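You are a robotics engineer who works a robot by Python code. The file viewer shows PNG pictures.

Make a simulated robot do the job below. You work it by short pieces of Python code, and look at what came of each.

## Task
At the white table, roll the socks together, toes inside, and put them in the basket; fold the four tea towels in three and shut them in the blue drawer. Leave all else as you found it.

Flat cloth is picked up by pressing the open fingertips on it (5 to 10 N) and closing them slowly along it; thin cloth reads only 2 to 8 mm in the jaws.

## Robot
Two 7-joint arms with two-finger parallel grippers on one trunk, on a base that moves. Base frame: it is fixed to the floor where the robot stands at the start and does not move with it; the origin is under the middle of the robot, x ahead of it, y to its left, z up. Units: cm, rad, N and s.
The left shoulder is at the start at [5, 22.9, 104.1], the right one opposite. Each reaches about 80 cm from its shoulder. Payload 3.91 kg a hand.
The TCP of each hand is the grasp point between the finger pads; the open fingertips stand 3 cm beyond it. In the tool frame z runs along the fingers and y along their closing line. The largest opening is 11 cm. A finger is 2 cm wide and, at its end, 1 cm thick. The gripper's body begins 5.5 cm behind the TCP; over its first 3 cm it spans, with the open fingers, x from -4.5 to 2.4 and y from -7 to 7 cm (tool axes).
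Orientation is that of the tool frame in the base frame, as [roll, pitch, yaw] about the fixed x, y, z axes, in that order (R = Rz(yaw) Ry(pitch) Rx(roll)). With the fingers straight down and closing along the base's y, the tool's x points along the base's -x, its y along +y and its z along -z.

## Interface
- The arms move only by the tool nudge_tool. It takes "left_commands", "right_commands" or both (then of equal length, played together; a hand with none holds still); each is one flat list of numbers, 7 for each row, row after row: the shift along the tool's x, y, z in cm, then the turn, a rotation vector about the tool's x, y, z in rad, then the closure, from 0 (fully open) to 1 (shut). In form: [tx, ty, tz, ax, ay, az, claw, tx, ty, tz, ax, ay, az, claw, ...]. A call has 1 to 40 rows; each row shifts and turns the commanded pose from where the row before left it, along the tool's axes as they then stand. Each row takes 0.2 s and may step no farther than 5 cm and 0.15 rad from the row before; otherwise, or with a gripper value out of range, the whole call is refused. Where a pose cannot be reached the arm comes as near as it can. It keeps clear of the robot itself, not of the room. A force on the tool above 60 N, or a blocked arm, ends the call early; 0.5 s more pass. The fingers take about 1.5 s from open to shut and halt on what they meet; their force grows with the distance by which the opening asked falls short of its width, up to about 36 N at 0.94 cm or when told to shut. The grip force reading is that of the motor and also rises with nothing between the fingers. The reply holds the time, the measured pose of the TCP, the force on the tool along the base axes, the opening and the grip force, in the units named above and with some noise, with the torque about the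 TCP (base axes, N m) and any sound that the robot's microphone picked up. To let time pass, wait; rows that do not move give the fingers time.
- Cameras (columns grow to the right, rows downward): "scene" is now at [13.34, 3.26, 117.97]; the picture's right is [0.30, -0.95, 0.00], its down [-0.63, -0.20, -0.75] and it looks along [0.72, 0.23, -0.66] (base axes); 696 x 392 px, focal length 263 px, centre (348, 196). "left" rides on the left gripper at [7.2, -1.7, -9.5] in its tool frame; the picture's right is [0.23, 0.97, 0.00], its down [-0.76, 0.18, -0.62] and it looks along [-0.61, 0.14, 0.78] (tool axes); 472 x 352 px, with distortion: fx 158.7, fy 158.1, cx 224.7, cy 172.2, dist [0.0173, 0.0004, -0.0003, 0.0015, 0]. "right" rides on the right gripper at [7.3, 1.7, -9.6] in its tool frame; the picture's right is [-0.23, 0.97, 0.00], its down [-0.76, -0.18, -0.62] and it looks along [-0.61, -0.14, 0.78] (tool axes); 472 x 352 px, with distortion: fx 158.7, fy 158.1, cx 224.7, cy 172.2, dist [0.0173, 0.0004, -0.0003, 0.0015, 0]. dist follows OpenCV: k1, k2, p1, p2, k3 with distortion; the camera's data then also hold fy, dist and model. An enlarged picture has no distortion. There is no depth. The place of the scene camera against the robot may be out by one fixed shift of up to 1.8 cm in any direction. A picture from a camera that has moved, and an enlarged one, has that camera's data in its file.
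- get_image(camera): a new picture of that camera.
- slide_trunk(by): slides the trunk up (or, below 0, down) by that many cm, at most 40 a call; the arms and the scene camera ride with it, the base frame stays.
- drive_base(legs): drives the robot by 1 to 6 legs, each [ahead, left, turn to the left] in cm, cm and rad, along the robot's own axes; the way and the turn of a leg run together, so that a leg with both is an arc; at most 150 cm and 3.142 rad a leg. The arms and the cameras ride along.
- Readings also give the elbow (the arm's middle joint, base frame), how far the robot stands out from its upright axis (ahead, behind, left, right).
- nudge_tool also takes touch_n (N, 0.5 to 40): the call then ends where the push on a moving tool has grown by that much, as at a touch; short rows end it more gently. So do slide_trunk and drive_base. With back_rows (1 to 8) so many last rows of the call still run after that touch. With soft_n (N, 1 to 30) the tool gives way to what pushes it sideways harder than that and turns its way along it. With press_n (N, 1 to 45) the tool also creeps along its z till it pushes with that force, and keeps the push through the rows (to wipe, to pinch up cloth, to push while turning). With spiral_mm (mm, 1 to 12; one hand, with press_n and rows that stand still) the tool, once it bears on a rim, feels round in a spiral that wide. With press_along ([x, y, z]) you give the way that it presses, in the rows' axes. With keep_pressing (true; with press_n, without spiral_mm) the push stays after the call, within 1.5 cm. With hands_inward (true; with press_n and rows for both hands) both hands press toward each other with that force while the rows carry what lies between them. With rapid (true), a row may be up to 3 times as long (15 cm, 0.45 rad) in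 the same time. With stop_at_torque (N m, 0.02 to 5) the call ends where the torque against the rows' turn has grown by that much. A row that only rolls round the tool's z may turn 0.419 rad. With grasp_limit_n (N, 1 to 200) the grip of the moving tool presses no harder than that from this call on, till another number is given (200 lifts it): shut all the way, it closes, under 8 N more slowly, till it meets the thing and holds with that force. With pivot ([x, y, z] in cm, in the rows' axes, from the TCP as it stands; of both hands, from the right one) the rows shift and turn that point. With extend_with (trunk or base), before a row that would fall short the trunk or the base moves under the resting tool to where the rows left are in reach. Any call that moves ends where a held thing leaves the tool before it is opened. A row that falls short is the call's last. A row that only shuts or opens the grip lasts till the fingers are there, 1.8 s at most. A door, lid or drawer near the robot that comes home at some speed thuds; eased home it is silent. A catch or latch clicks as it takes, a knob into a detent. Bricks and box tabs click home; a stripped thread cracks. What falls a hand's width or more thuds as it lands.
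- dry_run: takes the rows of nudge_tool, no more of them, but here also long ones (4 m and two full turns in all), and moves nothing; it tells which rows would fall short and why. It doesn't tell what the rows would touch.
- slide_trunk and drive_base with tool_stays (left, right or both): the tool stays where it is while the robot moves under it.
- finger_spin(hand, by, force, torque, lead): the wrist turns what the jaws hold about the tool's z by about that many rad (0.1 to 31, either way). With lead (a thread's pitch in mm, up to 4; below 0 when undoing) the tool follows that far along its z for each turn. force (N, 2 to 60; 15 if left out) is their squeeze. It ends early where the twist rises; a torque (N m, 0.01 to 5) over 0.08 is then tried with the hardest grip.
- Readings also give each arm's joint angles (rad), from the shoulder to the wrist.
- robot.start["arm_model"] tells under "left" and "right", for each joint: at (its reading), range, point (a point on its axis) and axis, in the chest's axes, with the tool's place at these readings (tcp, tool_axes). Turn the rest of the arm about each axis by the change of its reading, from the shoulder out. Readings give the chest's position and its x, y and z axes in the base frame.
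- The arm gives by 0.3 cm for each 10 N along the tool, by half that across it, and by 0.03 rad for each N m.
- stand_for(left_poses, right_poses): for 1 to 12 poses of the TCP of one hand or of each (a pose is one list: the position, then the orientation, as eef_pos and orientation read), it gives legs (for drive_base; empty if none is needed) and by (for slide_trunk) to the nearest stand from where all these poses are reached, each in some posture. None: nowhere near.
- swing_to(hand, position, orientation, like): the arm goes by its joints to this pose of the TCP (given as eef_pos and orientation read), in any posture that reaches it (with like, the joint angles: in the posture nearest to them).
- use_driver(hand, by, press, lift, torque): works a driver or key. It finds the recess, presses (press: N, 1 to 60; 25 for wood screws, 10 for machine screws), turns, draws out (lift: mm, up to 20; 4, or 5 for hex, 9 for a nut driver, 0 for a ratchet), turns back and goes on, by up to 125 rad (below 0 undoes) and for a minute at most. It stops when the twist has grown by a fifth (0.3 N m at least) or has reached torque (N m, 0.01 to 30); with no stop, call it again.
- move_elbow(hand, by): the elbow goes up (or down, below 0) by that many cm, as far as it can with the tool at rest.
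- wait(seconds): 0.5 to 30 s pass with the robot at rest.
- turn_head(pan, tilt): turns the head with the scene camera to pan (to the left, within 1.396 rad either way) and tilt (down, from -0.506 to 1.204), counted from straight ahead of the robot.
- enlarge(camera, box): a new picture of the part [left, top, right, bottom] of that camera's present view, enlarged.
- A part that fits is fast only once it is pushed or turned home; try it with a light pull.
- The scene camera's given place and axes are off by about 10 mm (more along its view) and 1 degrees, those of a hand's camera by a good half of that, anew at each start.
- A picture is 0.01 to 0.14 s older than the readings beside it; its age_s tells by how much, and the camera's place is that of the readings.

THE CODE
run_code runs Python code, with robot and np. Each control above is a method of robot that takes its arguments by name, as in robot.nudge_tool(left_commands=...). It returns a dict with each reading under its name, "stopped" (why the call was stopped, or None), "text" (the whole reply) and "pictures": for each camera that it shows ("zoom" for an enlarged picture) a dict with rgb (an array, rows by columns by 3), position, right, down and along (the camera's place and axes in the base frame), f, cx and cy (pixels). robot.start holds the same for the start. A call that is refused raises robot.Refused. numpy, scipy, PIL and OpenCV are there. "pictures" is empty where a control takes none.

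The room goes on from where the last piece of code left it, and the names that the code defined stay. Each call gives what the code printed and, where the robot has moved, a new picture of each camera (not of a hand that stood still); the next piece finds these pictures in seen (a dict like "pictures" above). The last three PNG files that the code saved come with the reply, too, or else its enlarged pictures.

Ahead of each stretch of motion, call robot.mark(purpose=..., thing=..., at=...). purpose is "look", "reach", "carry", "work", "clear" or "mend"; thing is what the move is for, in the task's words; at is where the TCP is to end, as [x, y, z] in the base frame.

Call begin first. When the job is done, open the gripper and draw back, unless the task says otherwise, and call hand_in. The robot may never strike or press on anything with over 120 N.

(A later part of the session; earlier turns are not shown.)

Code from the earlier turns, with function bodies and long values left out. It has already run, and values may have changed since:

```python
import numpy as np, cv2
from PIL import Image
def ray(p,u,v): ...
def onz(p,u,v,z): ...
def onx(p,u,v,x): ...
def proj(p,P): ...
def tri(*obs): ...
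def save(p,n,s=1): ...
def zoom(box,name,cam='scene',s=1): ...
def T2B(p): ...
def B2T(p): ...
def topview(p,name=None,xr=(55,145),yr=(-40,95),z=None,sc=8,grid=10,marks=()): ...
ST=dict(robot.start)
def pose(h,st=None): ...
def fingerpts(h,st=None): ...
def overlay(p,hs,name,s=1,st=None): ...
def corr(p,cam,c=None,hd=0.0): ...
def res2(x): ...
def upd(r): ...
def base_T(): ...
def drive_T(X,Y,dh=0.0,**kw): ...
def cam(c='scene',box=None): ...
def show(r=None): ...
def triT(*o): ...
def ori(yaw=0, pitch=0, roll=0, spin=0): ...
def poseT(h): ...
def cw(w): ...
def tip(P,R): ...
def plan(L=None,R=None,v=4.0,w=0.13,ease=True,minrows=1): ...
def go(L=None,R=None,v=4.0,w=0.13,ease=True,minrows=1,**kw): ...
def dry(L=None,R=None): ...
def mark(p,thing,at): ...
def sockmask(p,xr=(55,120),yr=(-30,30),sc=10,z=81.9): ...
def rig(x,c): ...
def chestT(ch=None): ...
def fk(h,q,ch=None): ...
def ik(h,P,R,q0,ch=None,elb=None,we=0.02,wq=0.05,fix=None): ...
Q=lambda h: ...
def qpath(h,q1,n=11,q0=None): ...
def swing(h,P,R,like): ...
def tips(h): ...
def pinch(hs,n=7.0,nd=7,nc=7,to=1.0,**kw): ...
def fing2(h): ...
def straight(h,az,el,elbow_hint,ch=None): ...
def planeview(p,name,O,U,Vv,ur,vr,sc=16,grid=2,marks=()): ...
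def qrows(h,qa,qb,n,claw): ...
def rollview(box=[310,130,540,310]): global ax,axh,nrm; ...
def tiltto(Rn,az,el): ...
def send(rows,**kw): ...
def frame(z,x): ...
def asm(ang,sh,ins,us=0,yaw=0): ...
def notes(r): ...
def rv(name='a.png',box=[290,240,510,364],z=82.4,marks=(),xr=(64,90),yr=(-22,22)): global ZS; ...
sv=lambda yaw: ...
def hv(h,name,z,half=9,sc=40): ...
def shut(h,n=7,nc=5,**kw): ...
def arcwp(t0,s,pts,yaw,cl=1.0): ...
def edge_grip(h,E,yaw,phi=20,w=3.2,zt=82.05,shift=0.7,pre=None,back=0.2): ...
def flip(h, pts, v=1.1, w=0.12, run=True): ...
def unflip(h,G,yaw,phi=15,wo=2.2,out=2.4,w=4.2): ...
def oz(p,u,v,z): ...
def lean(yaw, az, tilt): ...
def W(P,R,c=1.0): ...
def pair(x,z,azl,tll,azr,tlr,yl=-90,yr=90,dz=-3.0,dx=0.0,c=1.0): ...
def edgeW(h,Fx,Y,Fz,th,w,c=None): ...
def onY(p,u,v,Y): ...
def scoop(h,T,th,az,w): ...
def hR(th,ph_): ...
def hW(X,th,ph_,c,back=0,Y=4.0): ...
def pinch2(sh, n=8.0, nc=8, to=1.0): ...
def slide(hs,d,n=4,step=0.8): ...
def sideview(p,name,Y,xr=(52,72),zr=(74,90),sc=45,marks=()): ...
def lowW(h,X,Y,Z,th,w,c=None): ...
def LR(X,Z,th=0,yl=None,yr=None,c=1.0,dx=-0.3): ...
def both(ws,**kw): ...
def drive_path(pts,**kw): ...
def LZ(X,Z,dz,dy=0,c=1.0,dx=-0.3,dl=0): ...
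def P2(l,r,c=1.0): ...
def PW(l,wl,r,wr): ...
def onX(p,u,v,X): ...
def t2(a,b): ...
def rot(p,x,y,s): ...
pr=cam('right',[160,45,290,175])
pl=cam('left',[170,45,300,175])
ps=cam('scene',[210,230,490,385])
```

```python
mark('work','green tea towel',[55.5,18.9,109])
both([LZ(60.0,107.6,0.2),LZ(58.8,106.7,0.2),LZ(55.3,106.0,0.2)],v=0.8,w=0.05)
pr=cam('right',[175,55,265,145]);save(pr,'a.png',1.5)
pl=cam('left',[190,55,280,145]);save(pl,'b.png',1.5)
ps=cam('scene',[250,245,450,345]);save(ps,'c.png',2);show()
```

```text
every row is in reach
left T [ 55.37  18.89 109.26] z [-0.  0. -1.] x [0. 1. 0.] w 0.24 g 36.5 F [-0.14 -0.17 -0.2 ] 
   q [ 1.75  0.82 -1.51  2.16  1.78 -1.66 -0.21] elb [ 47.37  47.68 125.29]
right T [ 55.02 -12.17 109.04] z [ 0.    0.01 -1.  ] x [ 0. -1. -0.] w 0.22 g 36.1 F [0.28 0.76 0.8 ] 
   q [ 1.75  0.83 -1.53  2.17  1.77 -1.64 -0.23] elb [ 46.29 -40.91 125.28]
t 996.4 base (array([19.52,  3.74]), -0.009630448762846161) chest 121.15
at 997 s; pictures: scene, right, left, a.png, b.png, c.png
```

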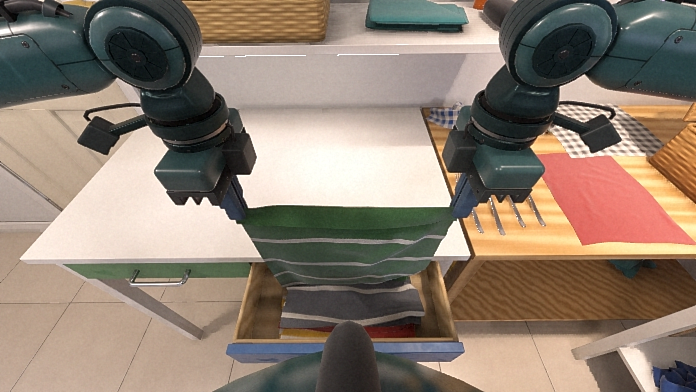

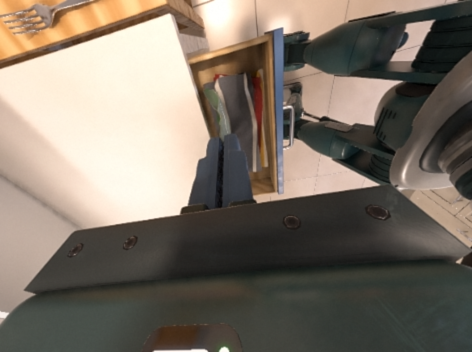

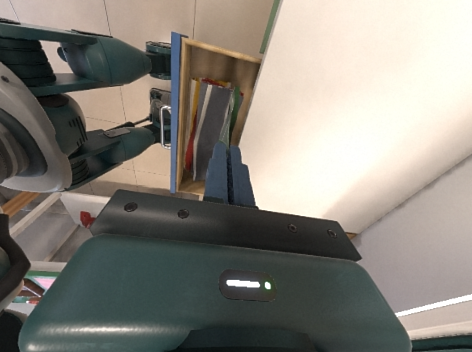

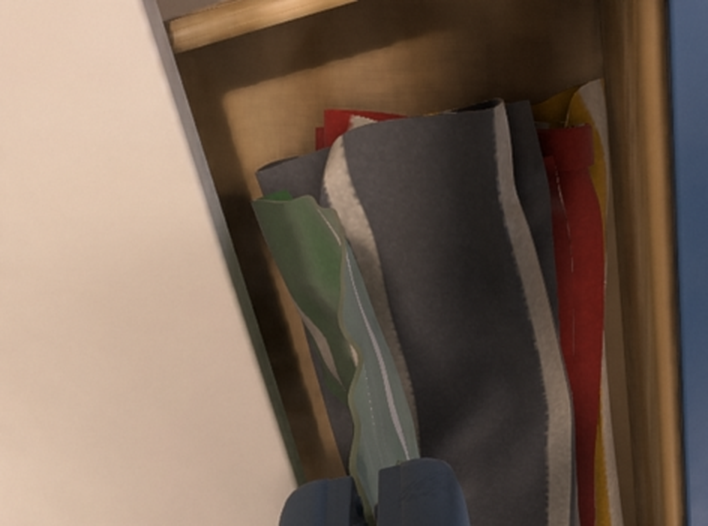

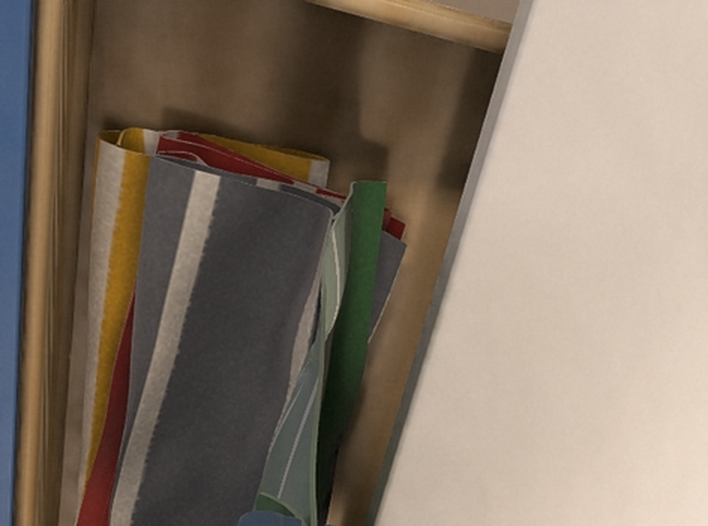

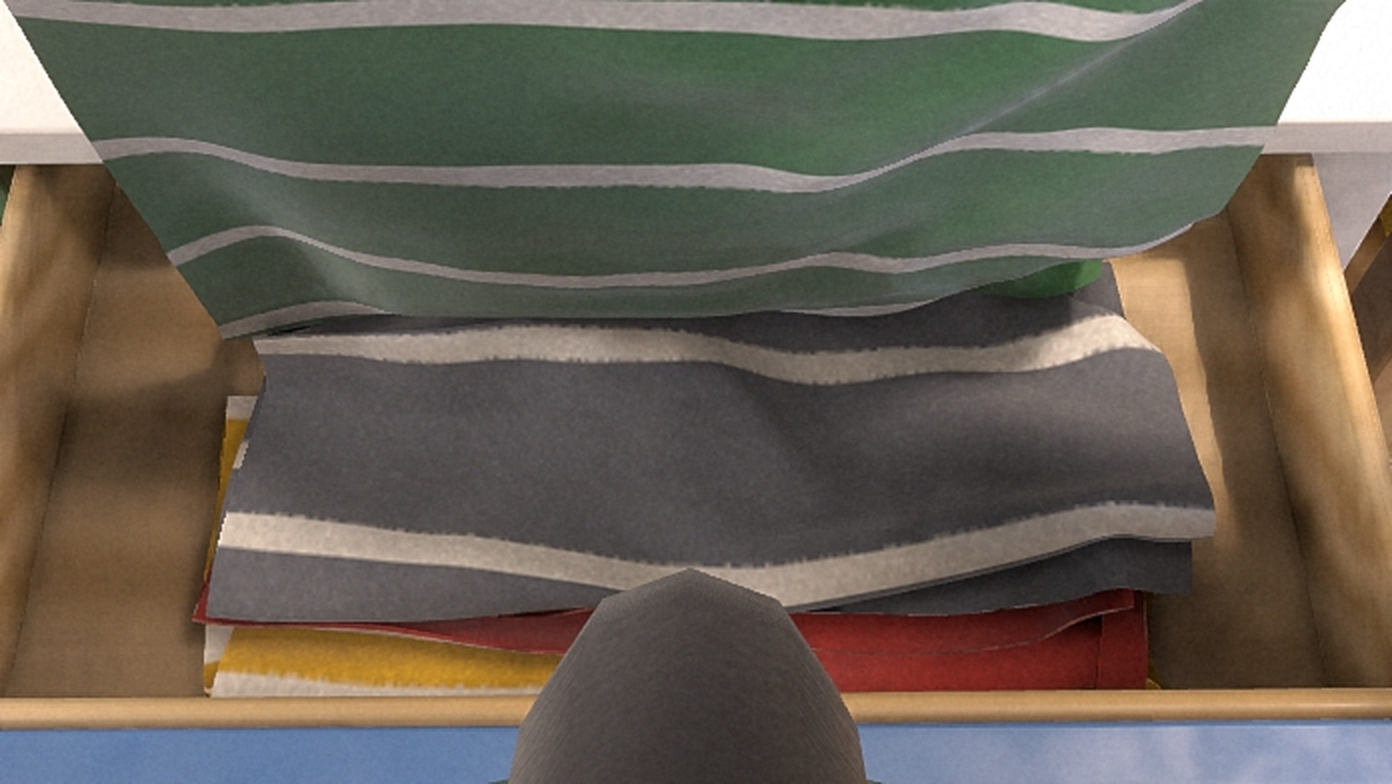

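```python
both([P2([55.3,18.9,106.4],[55.2,-12.1,108.1])],v=0.8,w=0.05)
pr=cam('right',[175,55,265,145]);save(pr,'a.png',1.5)
pl=cam('left',[190,55,280,145]);save(pl,'b.png',1.5)
ps=cam('scene',[250,245,450,345]);save(ps,'c.png',2);show()
```

```text
every row is in reach
left T [ 55.29  18.87 109.35] z [-0.  0. -1.] x [-0.01  1.    0.  ] w 0.24 g 35.2 F [-0.14 -0.17 -0.3 ] 
   q [ 1.75  0.82 -1.51  2.17  1.78 -1.66 -0.2 ] elb [ 47.37  47.68 125.29]
right T [ 55.18 -12.04 111.09] z [-0. -0. -1.] x [ 0. -1.  0.] w 0.22 g 36.0 F [0.21 0.46 0.7 ] 
   q [ 1.79  0.81 -1.5   2.14  1.83 -1.69 -0.23] elb [ 46.53 -40.44 126.2 ]
t 998.4 base (array([19.52,  3.74]), -0.009630448762846161) chest 121.15
at 999 s; pictures: scene, right, a.png, b.png, c.png
```

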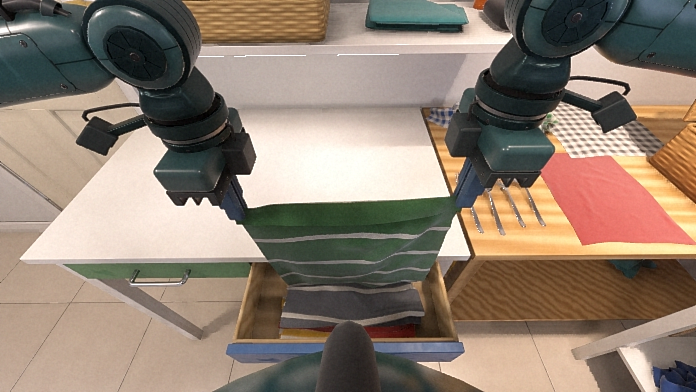

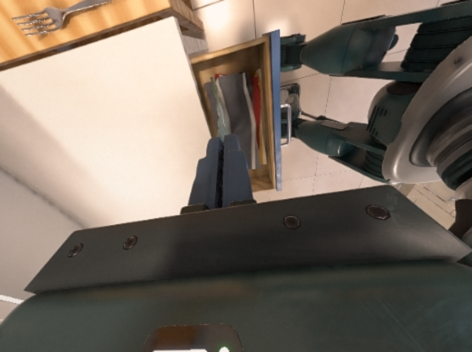

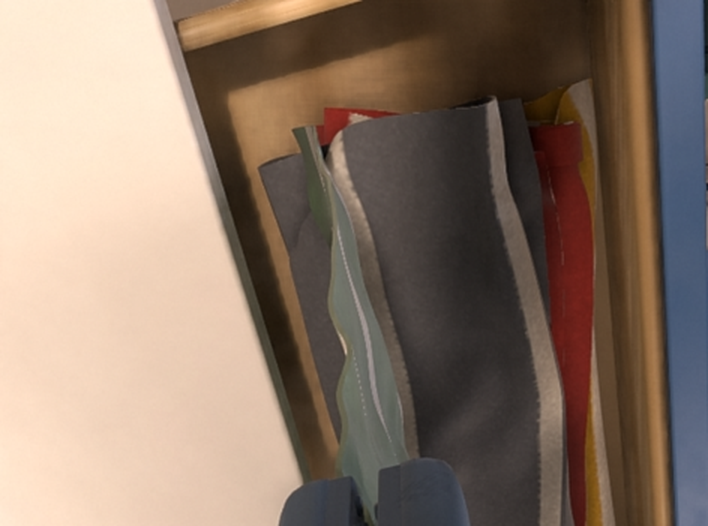

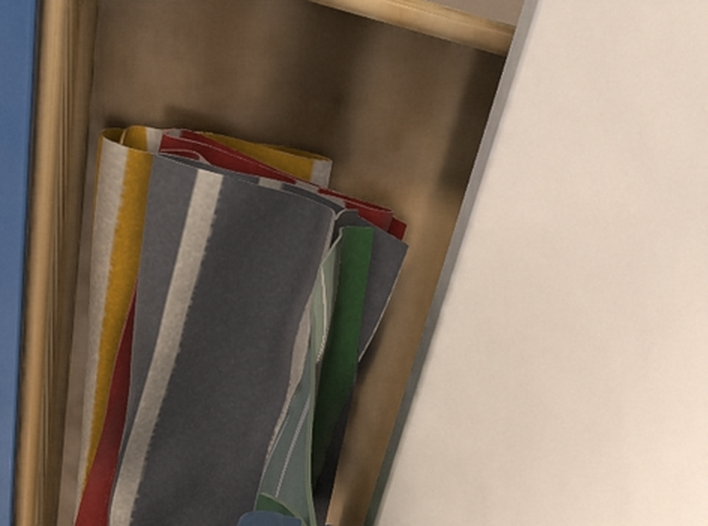

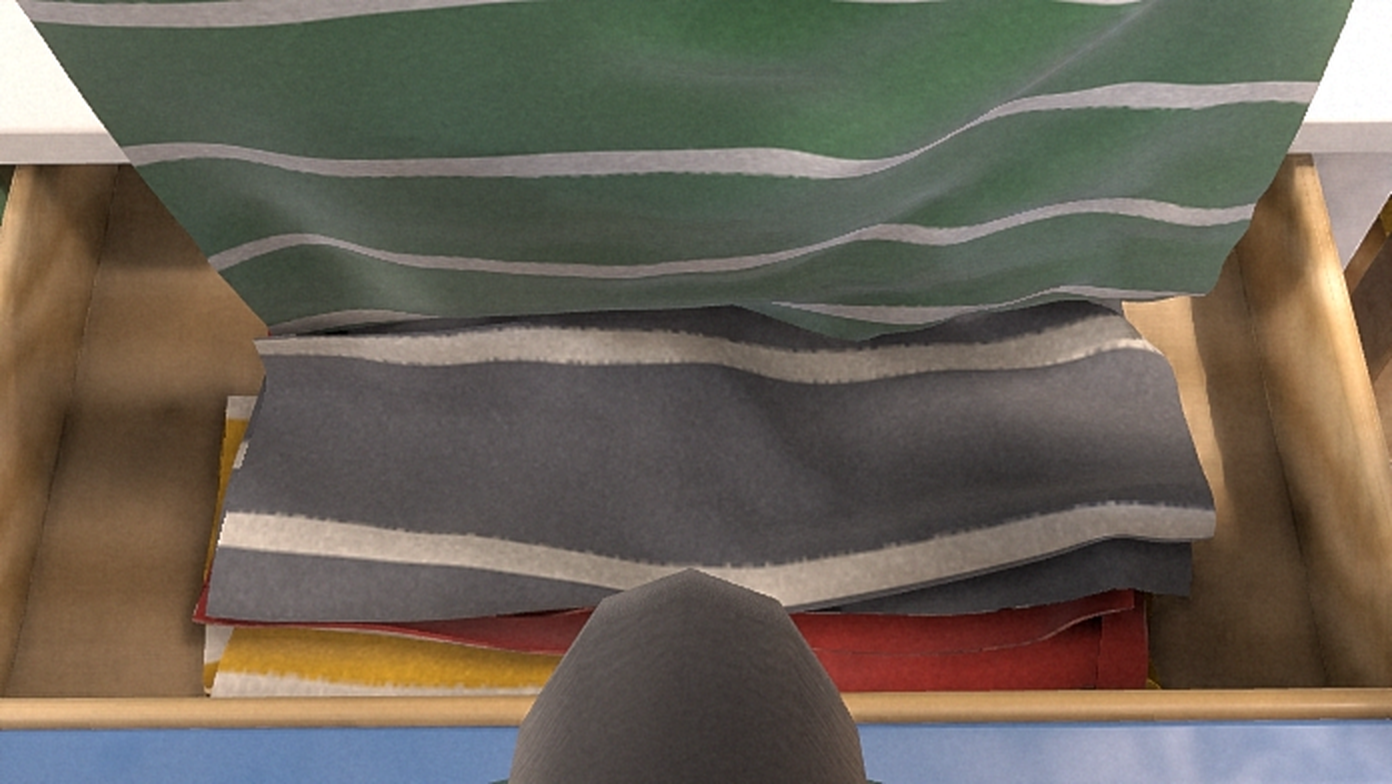

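```python
mark('work','green tea towel',[48,18.7,101])
both([P2([52.6,18.7,104.8],[52.3,-12.2,105.8]),P2([50.0,18.6,101.6],[49.7,-12.3,102.4]),P2([48.0,18.6,98.0],[47.7,-12.3,99.2])],v=0.9,w=0.05)
pr=cam('right',[160,55,280,175]);save(pr,'a.png',1.5)
pl=cam('left',[190,55,310,175]);save(pl,'b.png',1.5)
ps=cam('scene',[210,230,490,385]);save(ps,'c.png',1.5);show()
```

```text
every row is in reach
left T [ 47.97  18.66 100.97] z [-0. -0. -1.] x [ 0.01  1.   -0.  ] w 0.24 g 35.5 F [-0.14 -0.17 -0.1 ] 
   q [ 1.6   0.87 -1.65  2.45  1.54 -1.52  0.02] elb [ 46.71  48.76 121.59]
right T [ 47.75 -12.29 102.16] z [ 0.01 -0.   -1.  ] x [-0. -1.  0.] w 0.22 g 36.0 F [0.55 0.59 0.6 ] 
   q [ 1.64  0.89 -1.64  2.46  1.58 -1.53 -0.01] elb [ 45.27 -42.21 122.39]
t 1002.1 base (array([19.52,  3.74]), -0.009630448762846161) chest 121.12
at 1002 s; pictures: scene, right, left, a.png, b.png, c.png
```

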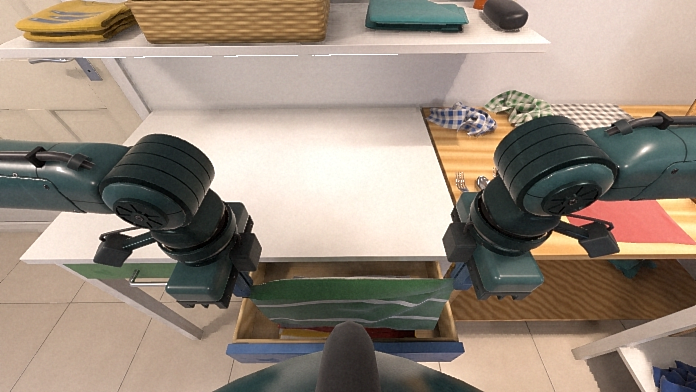

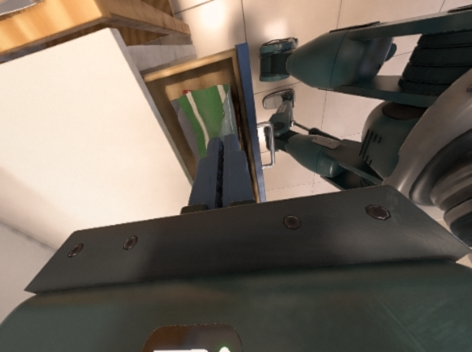

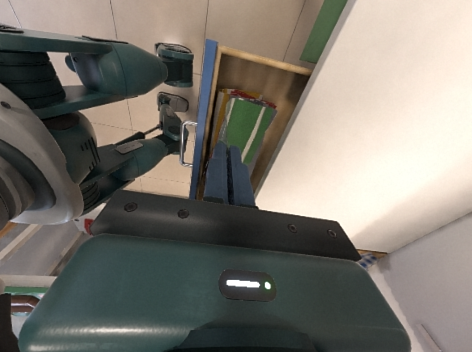

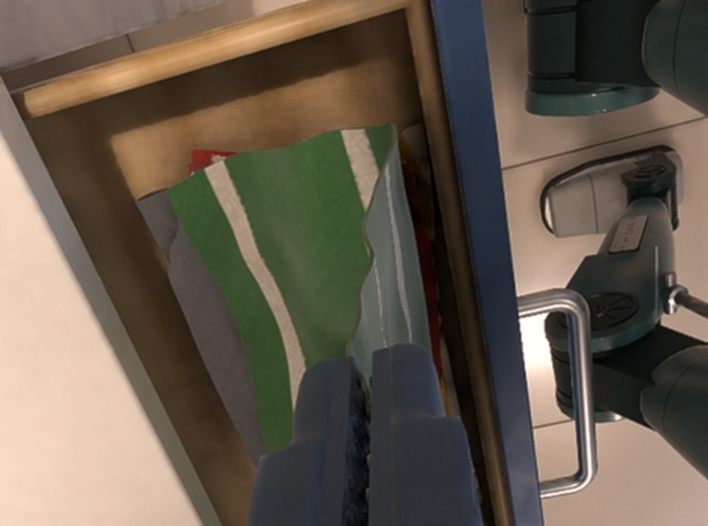

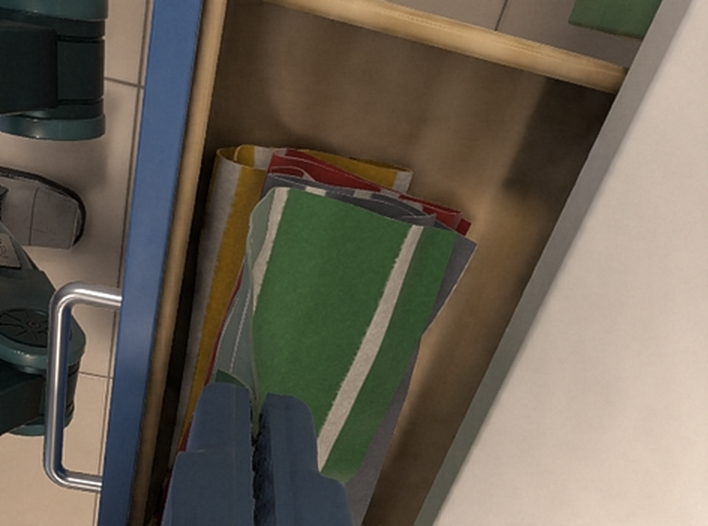

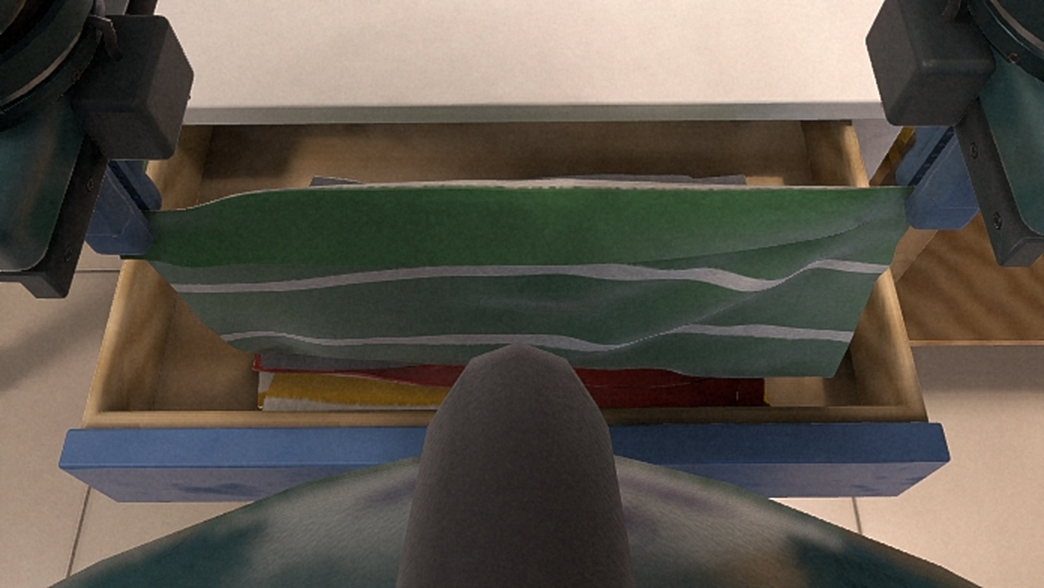

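```python
yl,yr=18.6,-12.3
pts=[((47.7,96.0),(47.6,98.0)),((49.3,94.0),(49.2,96.0)),((58.9,84.4),(58.6,85.2)),((59.2,82.8),(58.9,83.4))]
mark('work','green tea towel',[59.2,yl,85.8])
both([P2([a[0],yl,a[1]],[b[0],yr,b[1]]) for a,b in pts],v=1.1,w=0.05)
pl=cam('left',[130,65,320,205]);save(pl,'b.png',1.5)
pr=cam('right',[150,65,340,205]);save(pr,'a.png',1.5)
ps=cam('scene',[210,230,490,385]);save(ps,'c.png',1.5);show()
```

```text
every row is in reach
left T [59.28 18.6  85.87] z [ 0.01  0.   -1.  ] x [-0.  1.  0.] w 0.24 g 36.0 F [-0.24 -0.15 -0.1 ] 
   q [ 1.34  0.71 -1.83  1.9   1.25 -1.25 -0.29] elb [ 49.22  44.98 115.  ]
right T [ 58.78 -12.21  86.36] z [-0.01  0.   -1.  ] x [ 0. -1. -0.] w 0.22 g 35.6 F [0.31 0.44 0.7 ] 
   q [ 1.36  0.72 -1.83  1.91  1.28 -1.25 -0.33] elb [ 48.11 -38.48 115.38]
t 1007.0 base (array([19.52,  3.74]), -0.009630448762846161) chest 121.11
at 1007 s; pictures: scene, right, left, b.png, a.png, c.png
```

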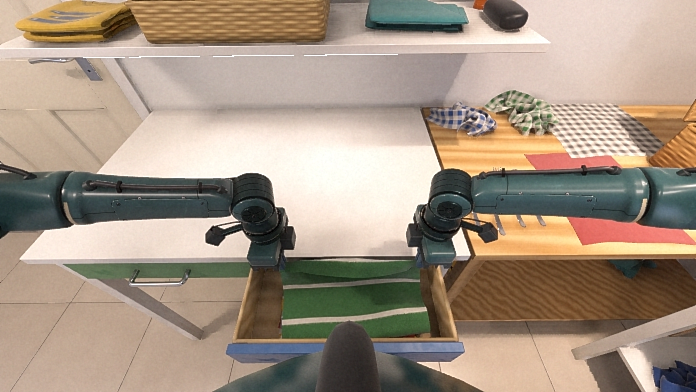

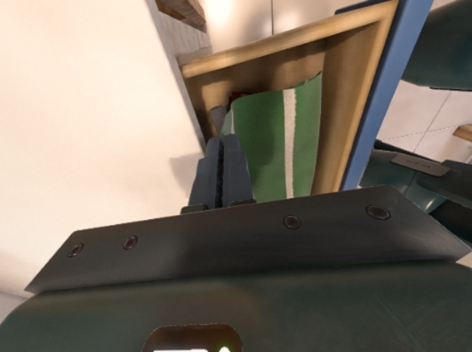

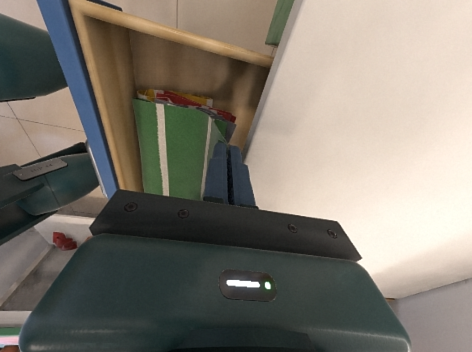

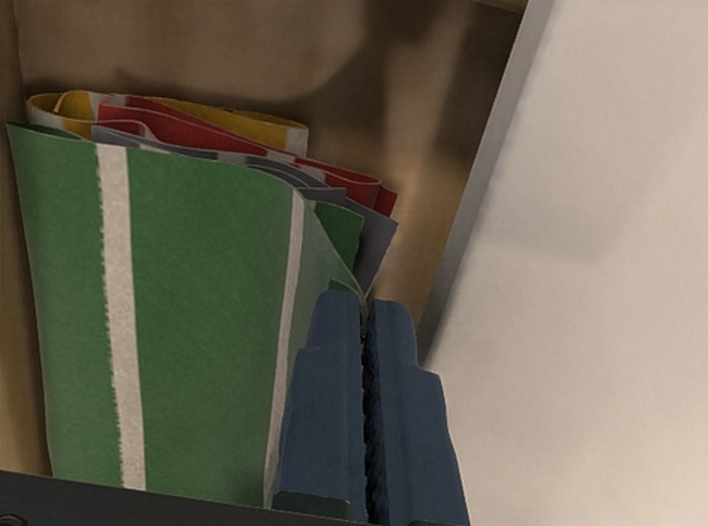

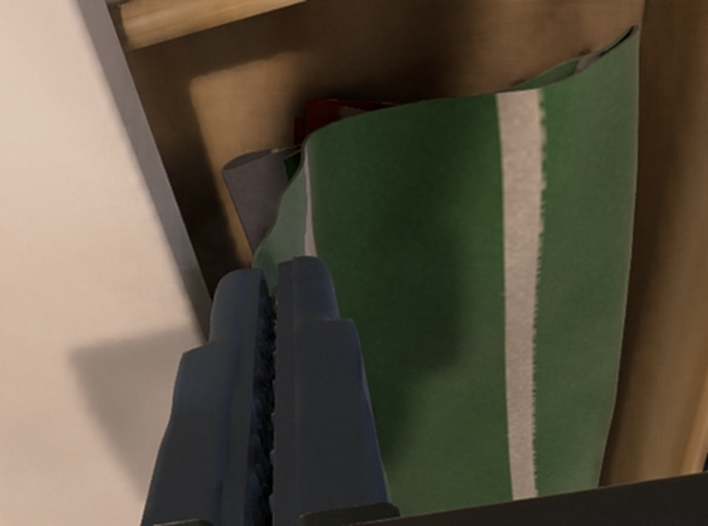

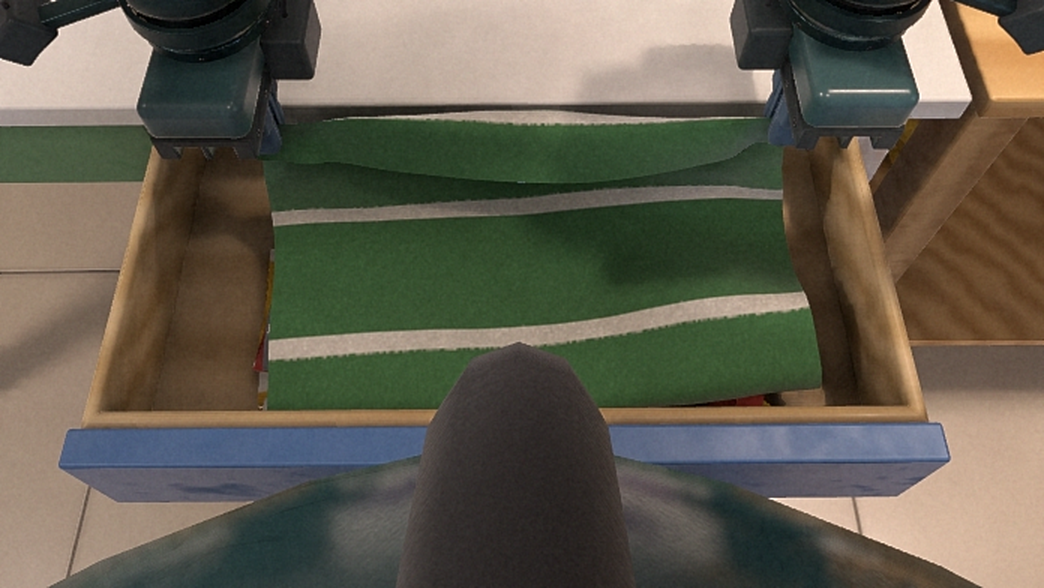

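```python
print('s3L',triT((ps,270/1.5,350/1.5),(pl,112/1.5,145/1.5)),'s3R',triT((ps,807/1.5,300/1.5),(pr,518/1.5,91/1.5)))
print('s2L',triT((ps,274/1.5,218/1.5),(pl,298/1.5,193/1.5)),'s2R',triT((ps,782/1.5,194/1.5),(pr,306/1.5,141/1.5)))
print('foldR',triT((ps,820/1.5,388/1.5),(pr,637/1.5,27/1.5)),'foldL',oz(pl,7/1.5,122/1.5,74.5))
```

```text
s3L (array([50.46, 18.66, 73.55]), array([0.08, 0.08])) s3R (array([ 51.77, -13.18,  76.36]), array([0.6, 0.6]))
s2L (array([57.39, 19.14, 75.75]), array([0.19, 0.19])) s2R (array([ 58.19, -13.07,  75.68]), array([0.74, 0.74]))
foldR (array([ 47.66, -13.56,  74.38]), array([0.61, 0.61])) foldL [47.3 19.  74.5]
at 1007 s; pictures: none, as the robot has not moved
```

```python
pts=[((58.8,81.3),(58.7,81.9)),((57.3,79.9),(57.1,80.7)),((53.2,76.9),(52.9,78.5)),((52.5,75.6),(52.1,77.6))]
mark('work','green tea towel',[52.5,yl,78.6])
both([P2([a[0],yl,a[1]],[b[0],yr-0.1,b[1]]) for a,b in pts],v=0.9,w=0.05)
pl=cam('left',[130,65,320,205]);save(pl,'b.png',1.5)
pr=cam('right',[130,65,320,205]);save(pr,'a.png',1.5)
ps=cam('scene',[210,230,490,385]);save(ps,'c.png',1.5);show()
```

```text
every row is in reach
left T [52.47 18.6  78.64] z [-0.01 -0.   -1.  ] x [-0.  1. -0.] w 0.24 g 36.0 F [-0.22 -0.05 -0.1 ] 
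   q [ 1.16  0.72 -1.92  1.97  1.   -1.16 -0.13] elb [ 47.44  45.29 110.7 ]
right T [ 52.1  -12.42  80.63] z [ 0.  0. -1.] x [ 0. -1. -0.] w 0.22 g 35.7 F [0.04 0.61 1.  ] 
   q [ 1.2   0.75 -1.92  2.03  1.03 -1.18 -0.15] elb [ 46.26 -39.35 111.9 ]
t 1010.0 base (array([19.52,  3.74]), -0.009630448762846161) chest 121.11
at 1010 s; pictures: scene, right, left, b.png, a.png, c.png
```

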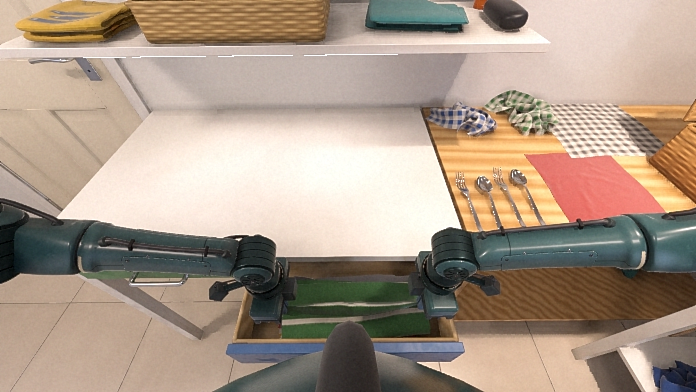

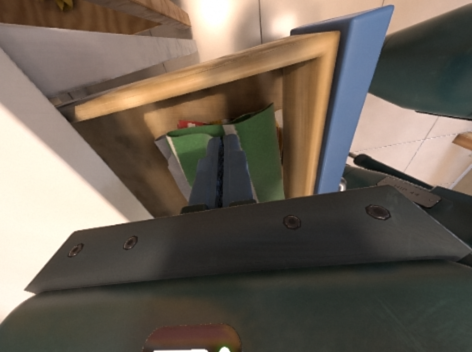

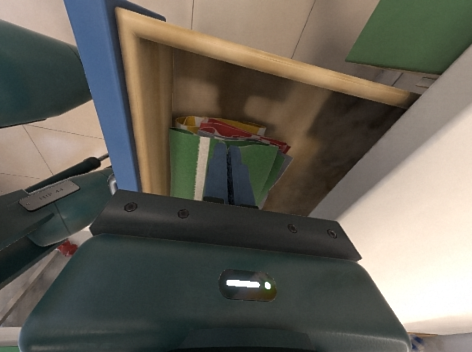

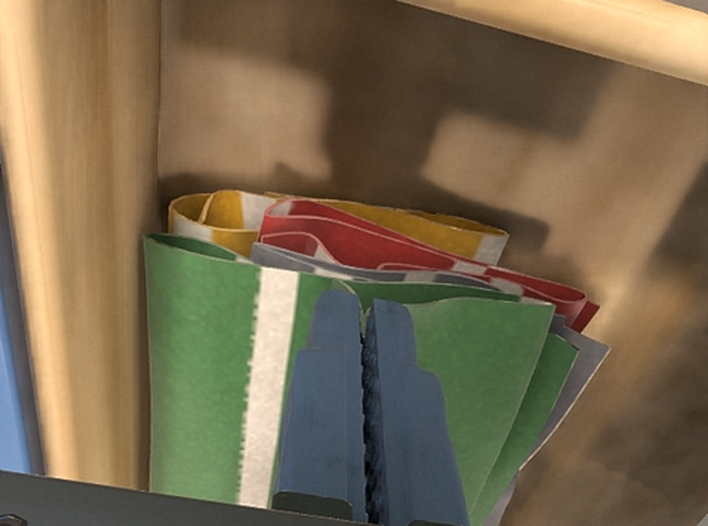

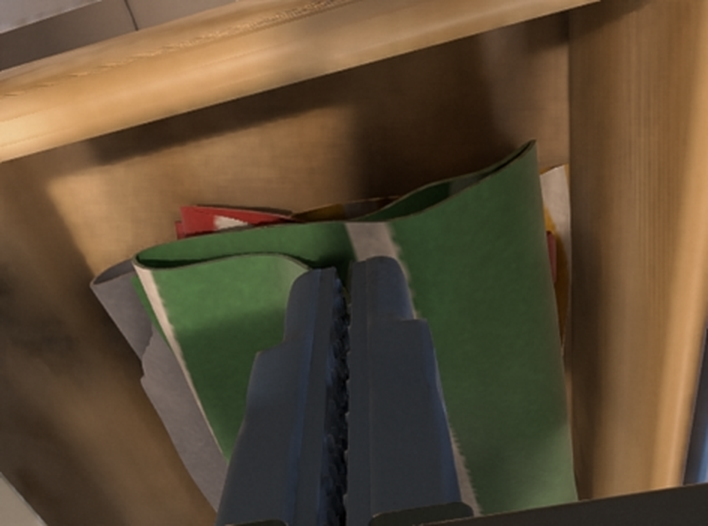

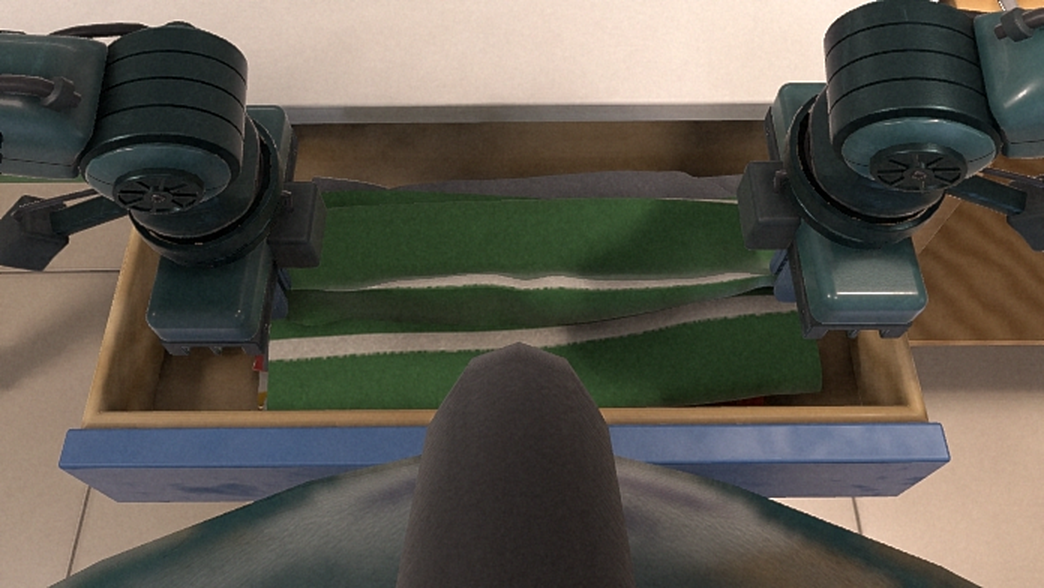

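```python
mark('clear','green tea towel',[50.7,18.6,77.5])
both([P2([52.5,18.6,74.8],[52.1,-12.5,76.4])],v=0.6,w=0.05)
print(ST['left_ft_force'],ST['right_ft_force'])
go(L=[W([50.8,18.6,74.5],lean(-90,0,0),cw(4.0))],R=[W([50.4,-12.5,75.7],lean(90,0,0),cw(4.0))],minrows=7,ease=False)
upd(robot.wait(seconds=0.5));print(ST['left_ft_force'],ST['right_ft_force'])
pl=cam('left',[130,65,320,205]);save(pl,'b.png',1.5)
pr=cam('right',[130,65,320,205]);save(pr,'a.png',1.5)
ps=cam('scene',[210,230,490,385]);save(ps,'c.png',1.5);show()
```

```text
every row is in reach
[-0.2, -0.2, 0.0] [0.2, 0.2, 1.0]
[-0.1, -0.2, 0.0] [-0.1, 0.5, 1.1]
left T [50.79 18.56 77.53] z [-0. -0. -1.] x [-0.  1. -0.] w 3.98 g 0.2 F [-0.14 -0.17  0.  ] 
   q [ 1.14  0.71 -1.96  1.99  0.95 -1.14 -0.07] elb [ 47.24  45.24 110.11]
right T [ 50.45 -12.51  78.69] z [-0.   -0.01 -1.  ] x [ 0. -1.  0.] w 4.01 g 0.1 F [0.02 0.51 1.1 ] 
   q [ 1.16  0.74 -1.96  2.02  0.96 -1.16 -0.11] elb [ 46.01 -39.09 110.89]
t 1013.6 base (array([19.52,  3.74]), -0.009630448762846161) chest 121.15
at 1014 s; pictures: scene, right, left, b.png, a.png, c.png
```

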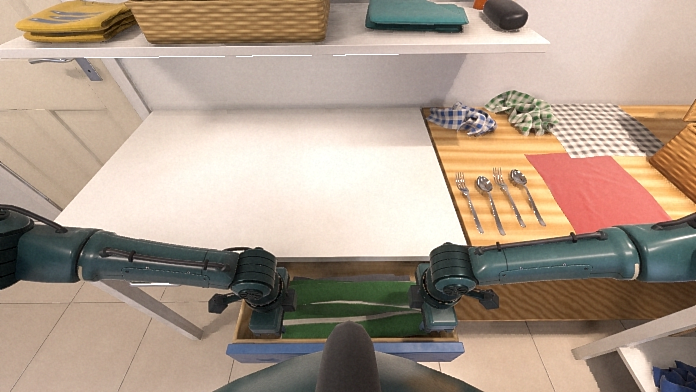

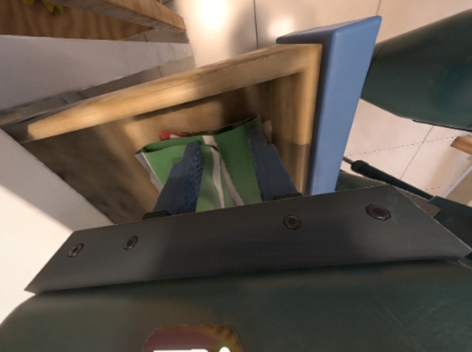

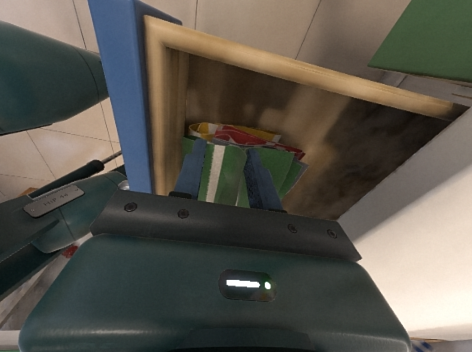

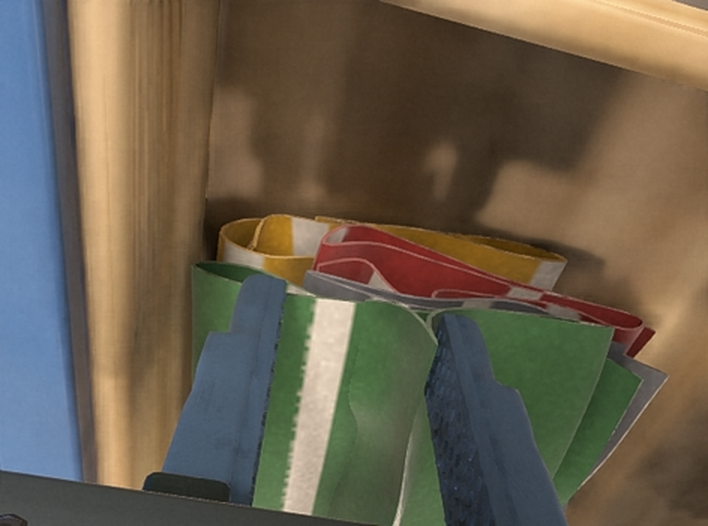

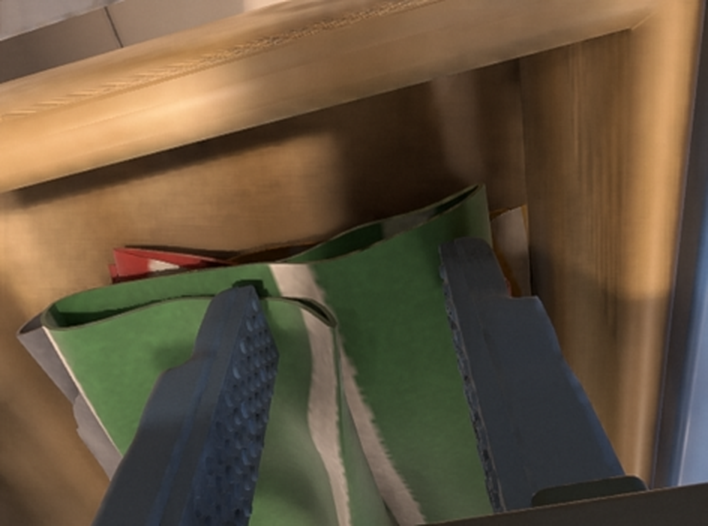

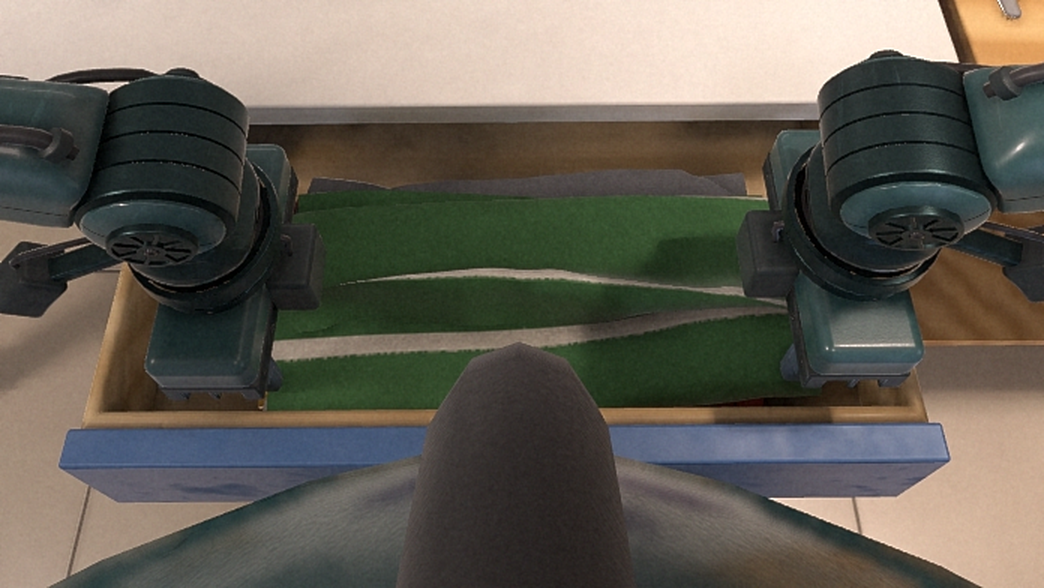

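```python
mark('clear','green tea towel',[51,19,84.5])
go(L=[W([50.9,19,78],lean(-90,0,0),cw(4.0)),W([51.3,20,81.5],lean(-90,0,0),cw(4.0))],R=[W([50.5,-12.8,79],lean(90,0,0),cw(4.0)),W([51,-13.5,82.5],lean(90,0,0),cw(4.0))],v=2)
upd(robot.wait(seconds=0.5))
pl=cam('left',[150,85,310,205]);save(pl,'b.png',2)
pr=cam('right',[150,85,310,205]);save(pr,'a.png',2)
ps=cam('scene',[255,255,445,355]);save(ps,'c.png',2);show()
```

```text
left T [51.23 20.   84.51] z [ 0.01  0.01 -1.  ] x [0.   1.   0.01] w 3.98 g 0.0 F [-0.22 -0.05 -0.2 ] 
   q [ 1.26  0.82 -1.9   2.16  1.06 -1.26 -0.11] elb [ 46.39  47.78 113.79]
right T [ 51.06 -13.58  85.52] z [-0.  0. -1.] x [ 0. -1. -0.] w 4.01 g 0.0 F [0.09 0.39 1.  ] 
   q [ 1.29  0.84 -1.88  2.17  1.1  -1.26 -0.15] elb [ 45.17 -41.35 114.41]
t 1015.6 base (array([19.52,  3.74]), -0.009630448762846161) chest 121.15
at 1016 s; pictures: scene, right, left, b.png, a.png, c.png
```

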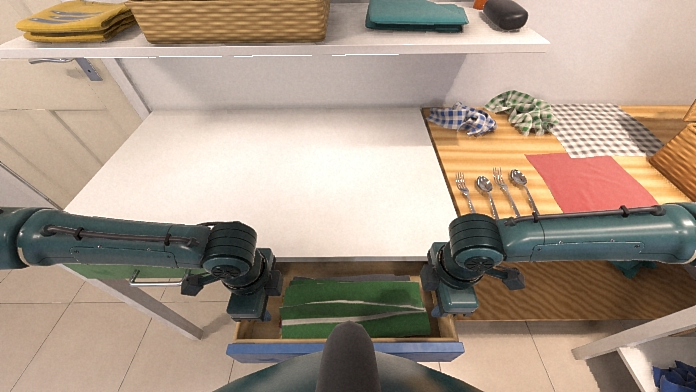

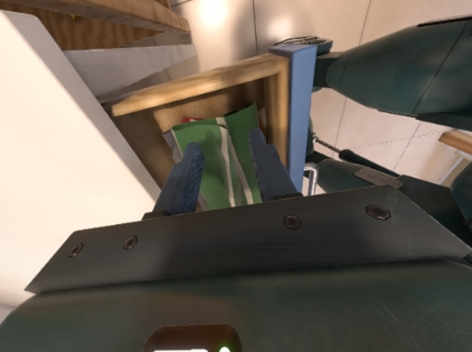

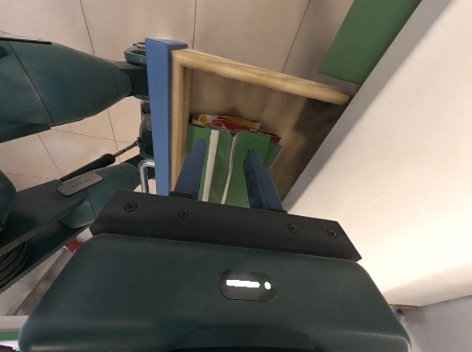

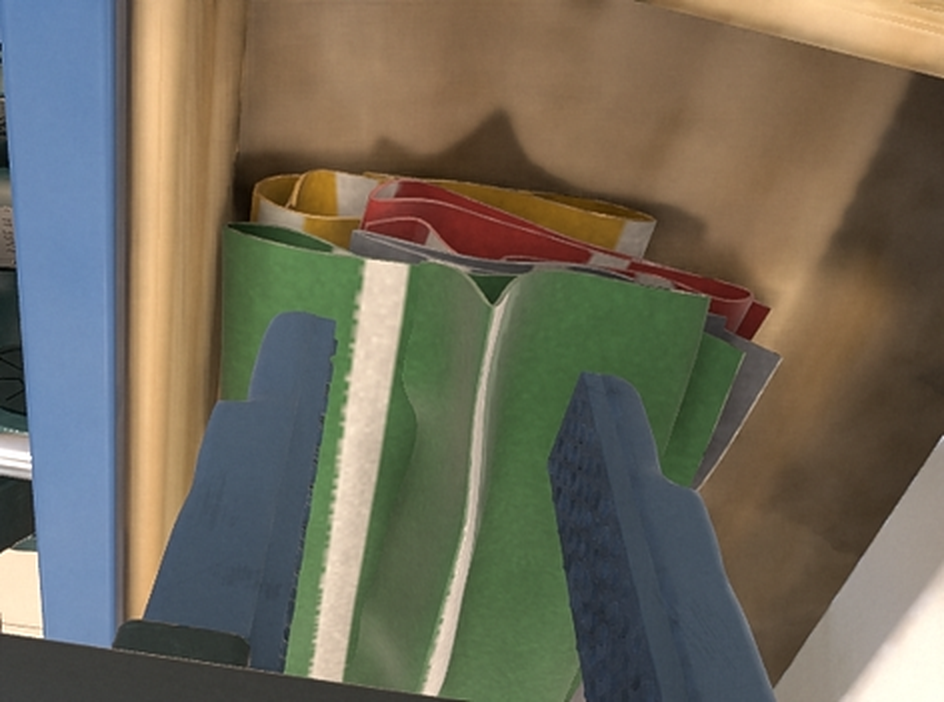

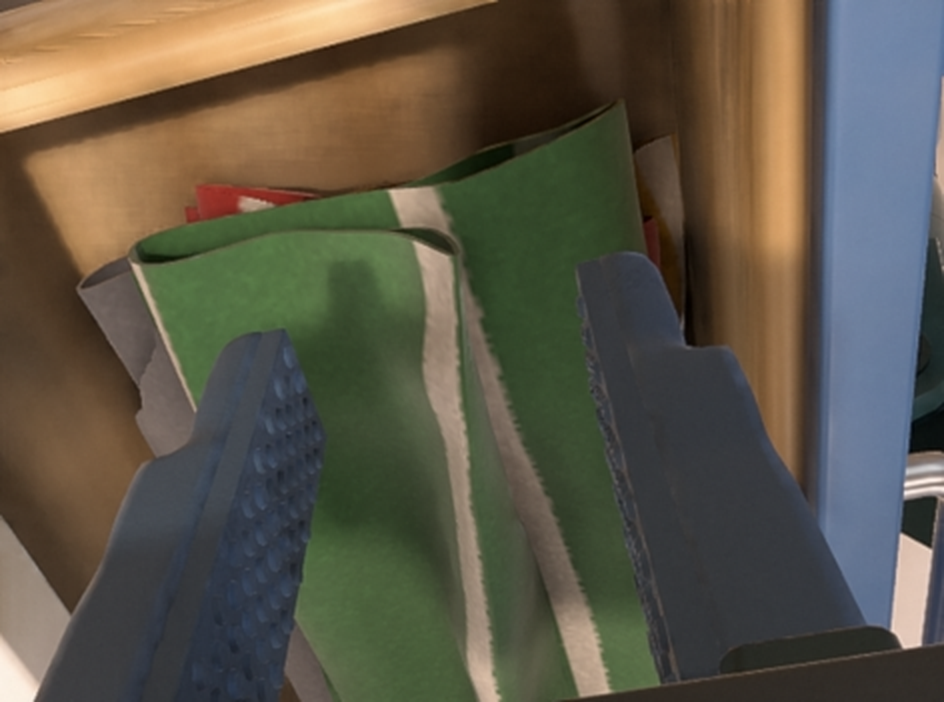

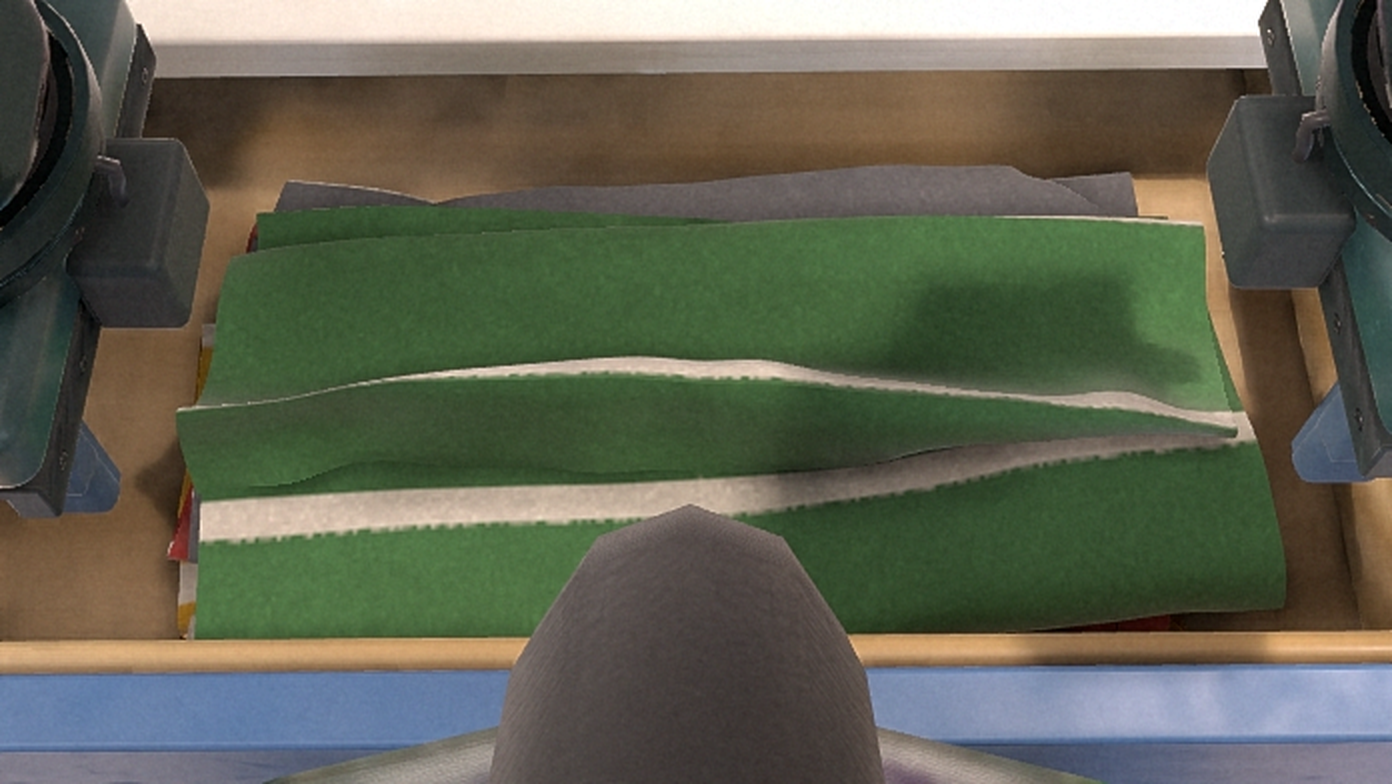

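```python
print('apexL',triT((ps,178/2,409/2),(pl,496/2,305/2)),'cornerL',triT((ps,200/2,497/2),(pl,411/2,263/2)))
print('foldR',triT((ps,1236/2,432/2),(pr,457/2,254/2)),'s3R',triT((ps,1250/2,427/2),(pr,414/2,188/2)))
def curve_tri(p1,pts1,p2,pts2):
    # intersect rays of p1 points with the surface spanned by polyline rays of p2
    from scipy.interpolate import interp1d
    t=np.linspace(0,len(pts2)-1,200);P2_=interp1d(np.arange(len(pts2)),np.array(pts2,float),axis=0)(t)
    for a in pts1:
        best=min(((tri((p1,*a),(p2,*b))) for b in P2_),key=lambda r:r[1][0]);print(np.round(B2T(best[0]),1),np.round(best[1][0],2))
# project candidate ridge points (along scene rays) into both hand cams
plf=cam('left',[150,85,310,205])
def overlay(pc,pts,zs,name,s=2):
    a=np.array(Image.fromarray(pc['rgb']).resize((pc['rgb'].shape[1]*s,pc['rgb'].shape[0]*s),Image.LANCZOS))
    for z,col in zip(zs,[(255,0,0),(255,255,0),(0,255,255),(255,0,255),(0,0,255)]):
        P=np.array([onz(ps,u/2,v/2,z) for u,v in pts]);uv=proj(pc,P)*s
        cv2.polylines(a,[uv.astype(np.int32)],False,col,1,cv2.LINE_AA)
    save(a,name)
ridge=[(178,409),(290,400),(380,381),(500,372),(630,366),(780,371),(870,385),(1000,396),(1130,400),(1230,420)]
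overlay(pl,ridge,[75,76,77,78,79],'b.png');overlay(pr,ridge,[75,76,77,78,79],'a.png')
```

```text
apexL (array([52.79, 19.21, 76.08]), array([0.14, 0.14])) cornerL (array([50.97, 18.75, 73.74]), array([0.17, 0.17]))
foldR (array([ 51.47, -12.27,  76.18]), array([0.5, 0.5])) s3R (array([ 52.19, -13.21,  74.38]), array([0.5, 0.5]))
at 1016 s; pictures: b.png, a.png
```

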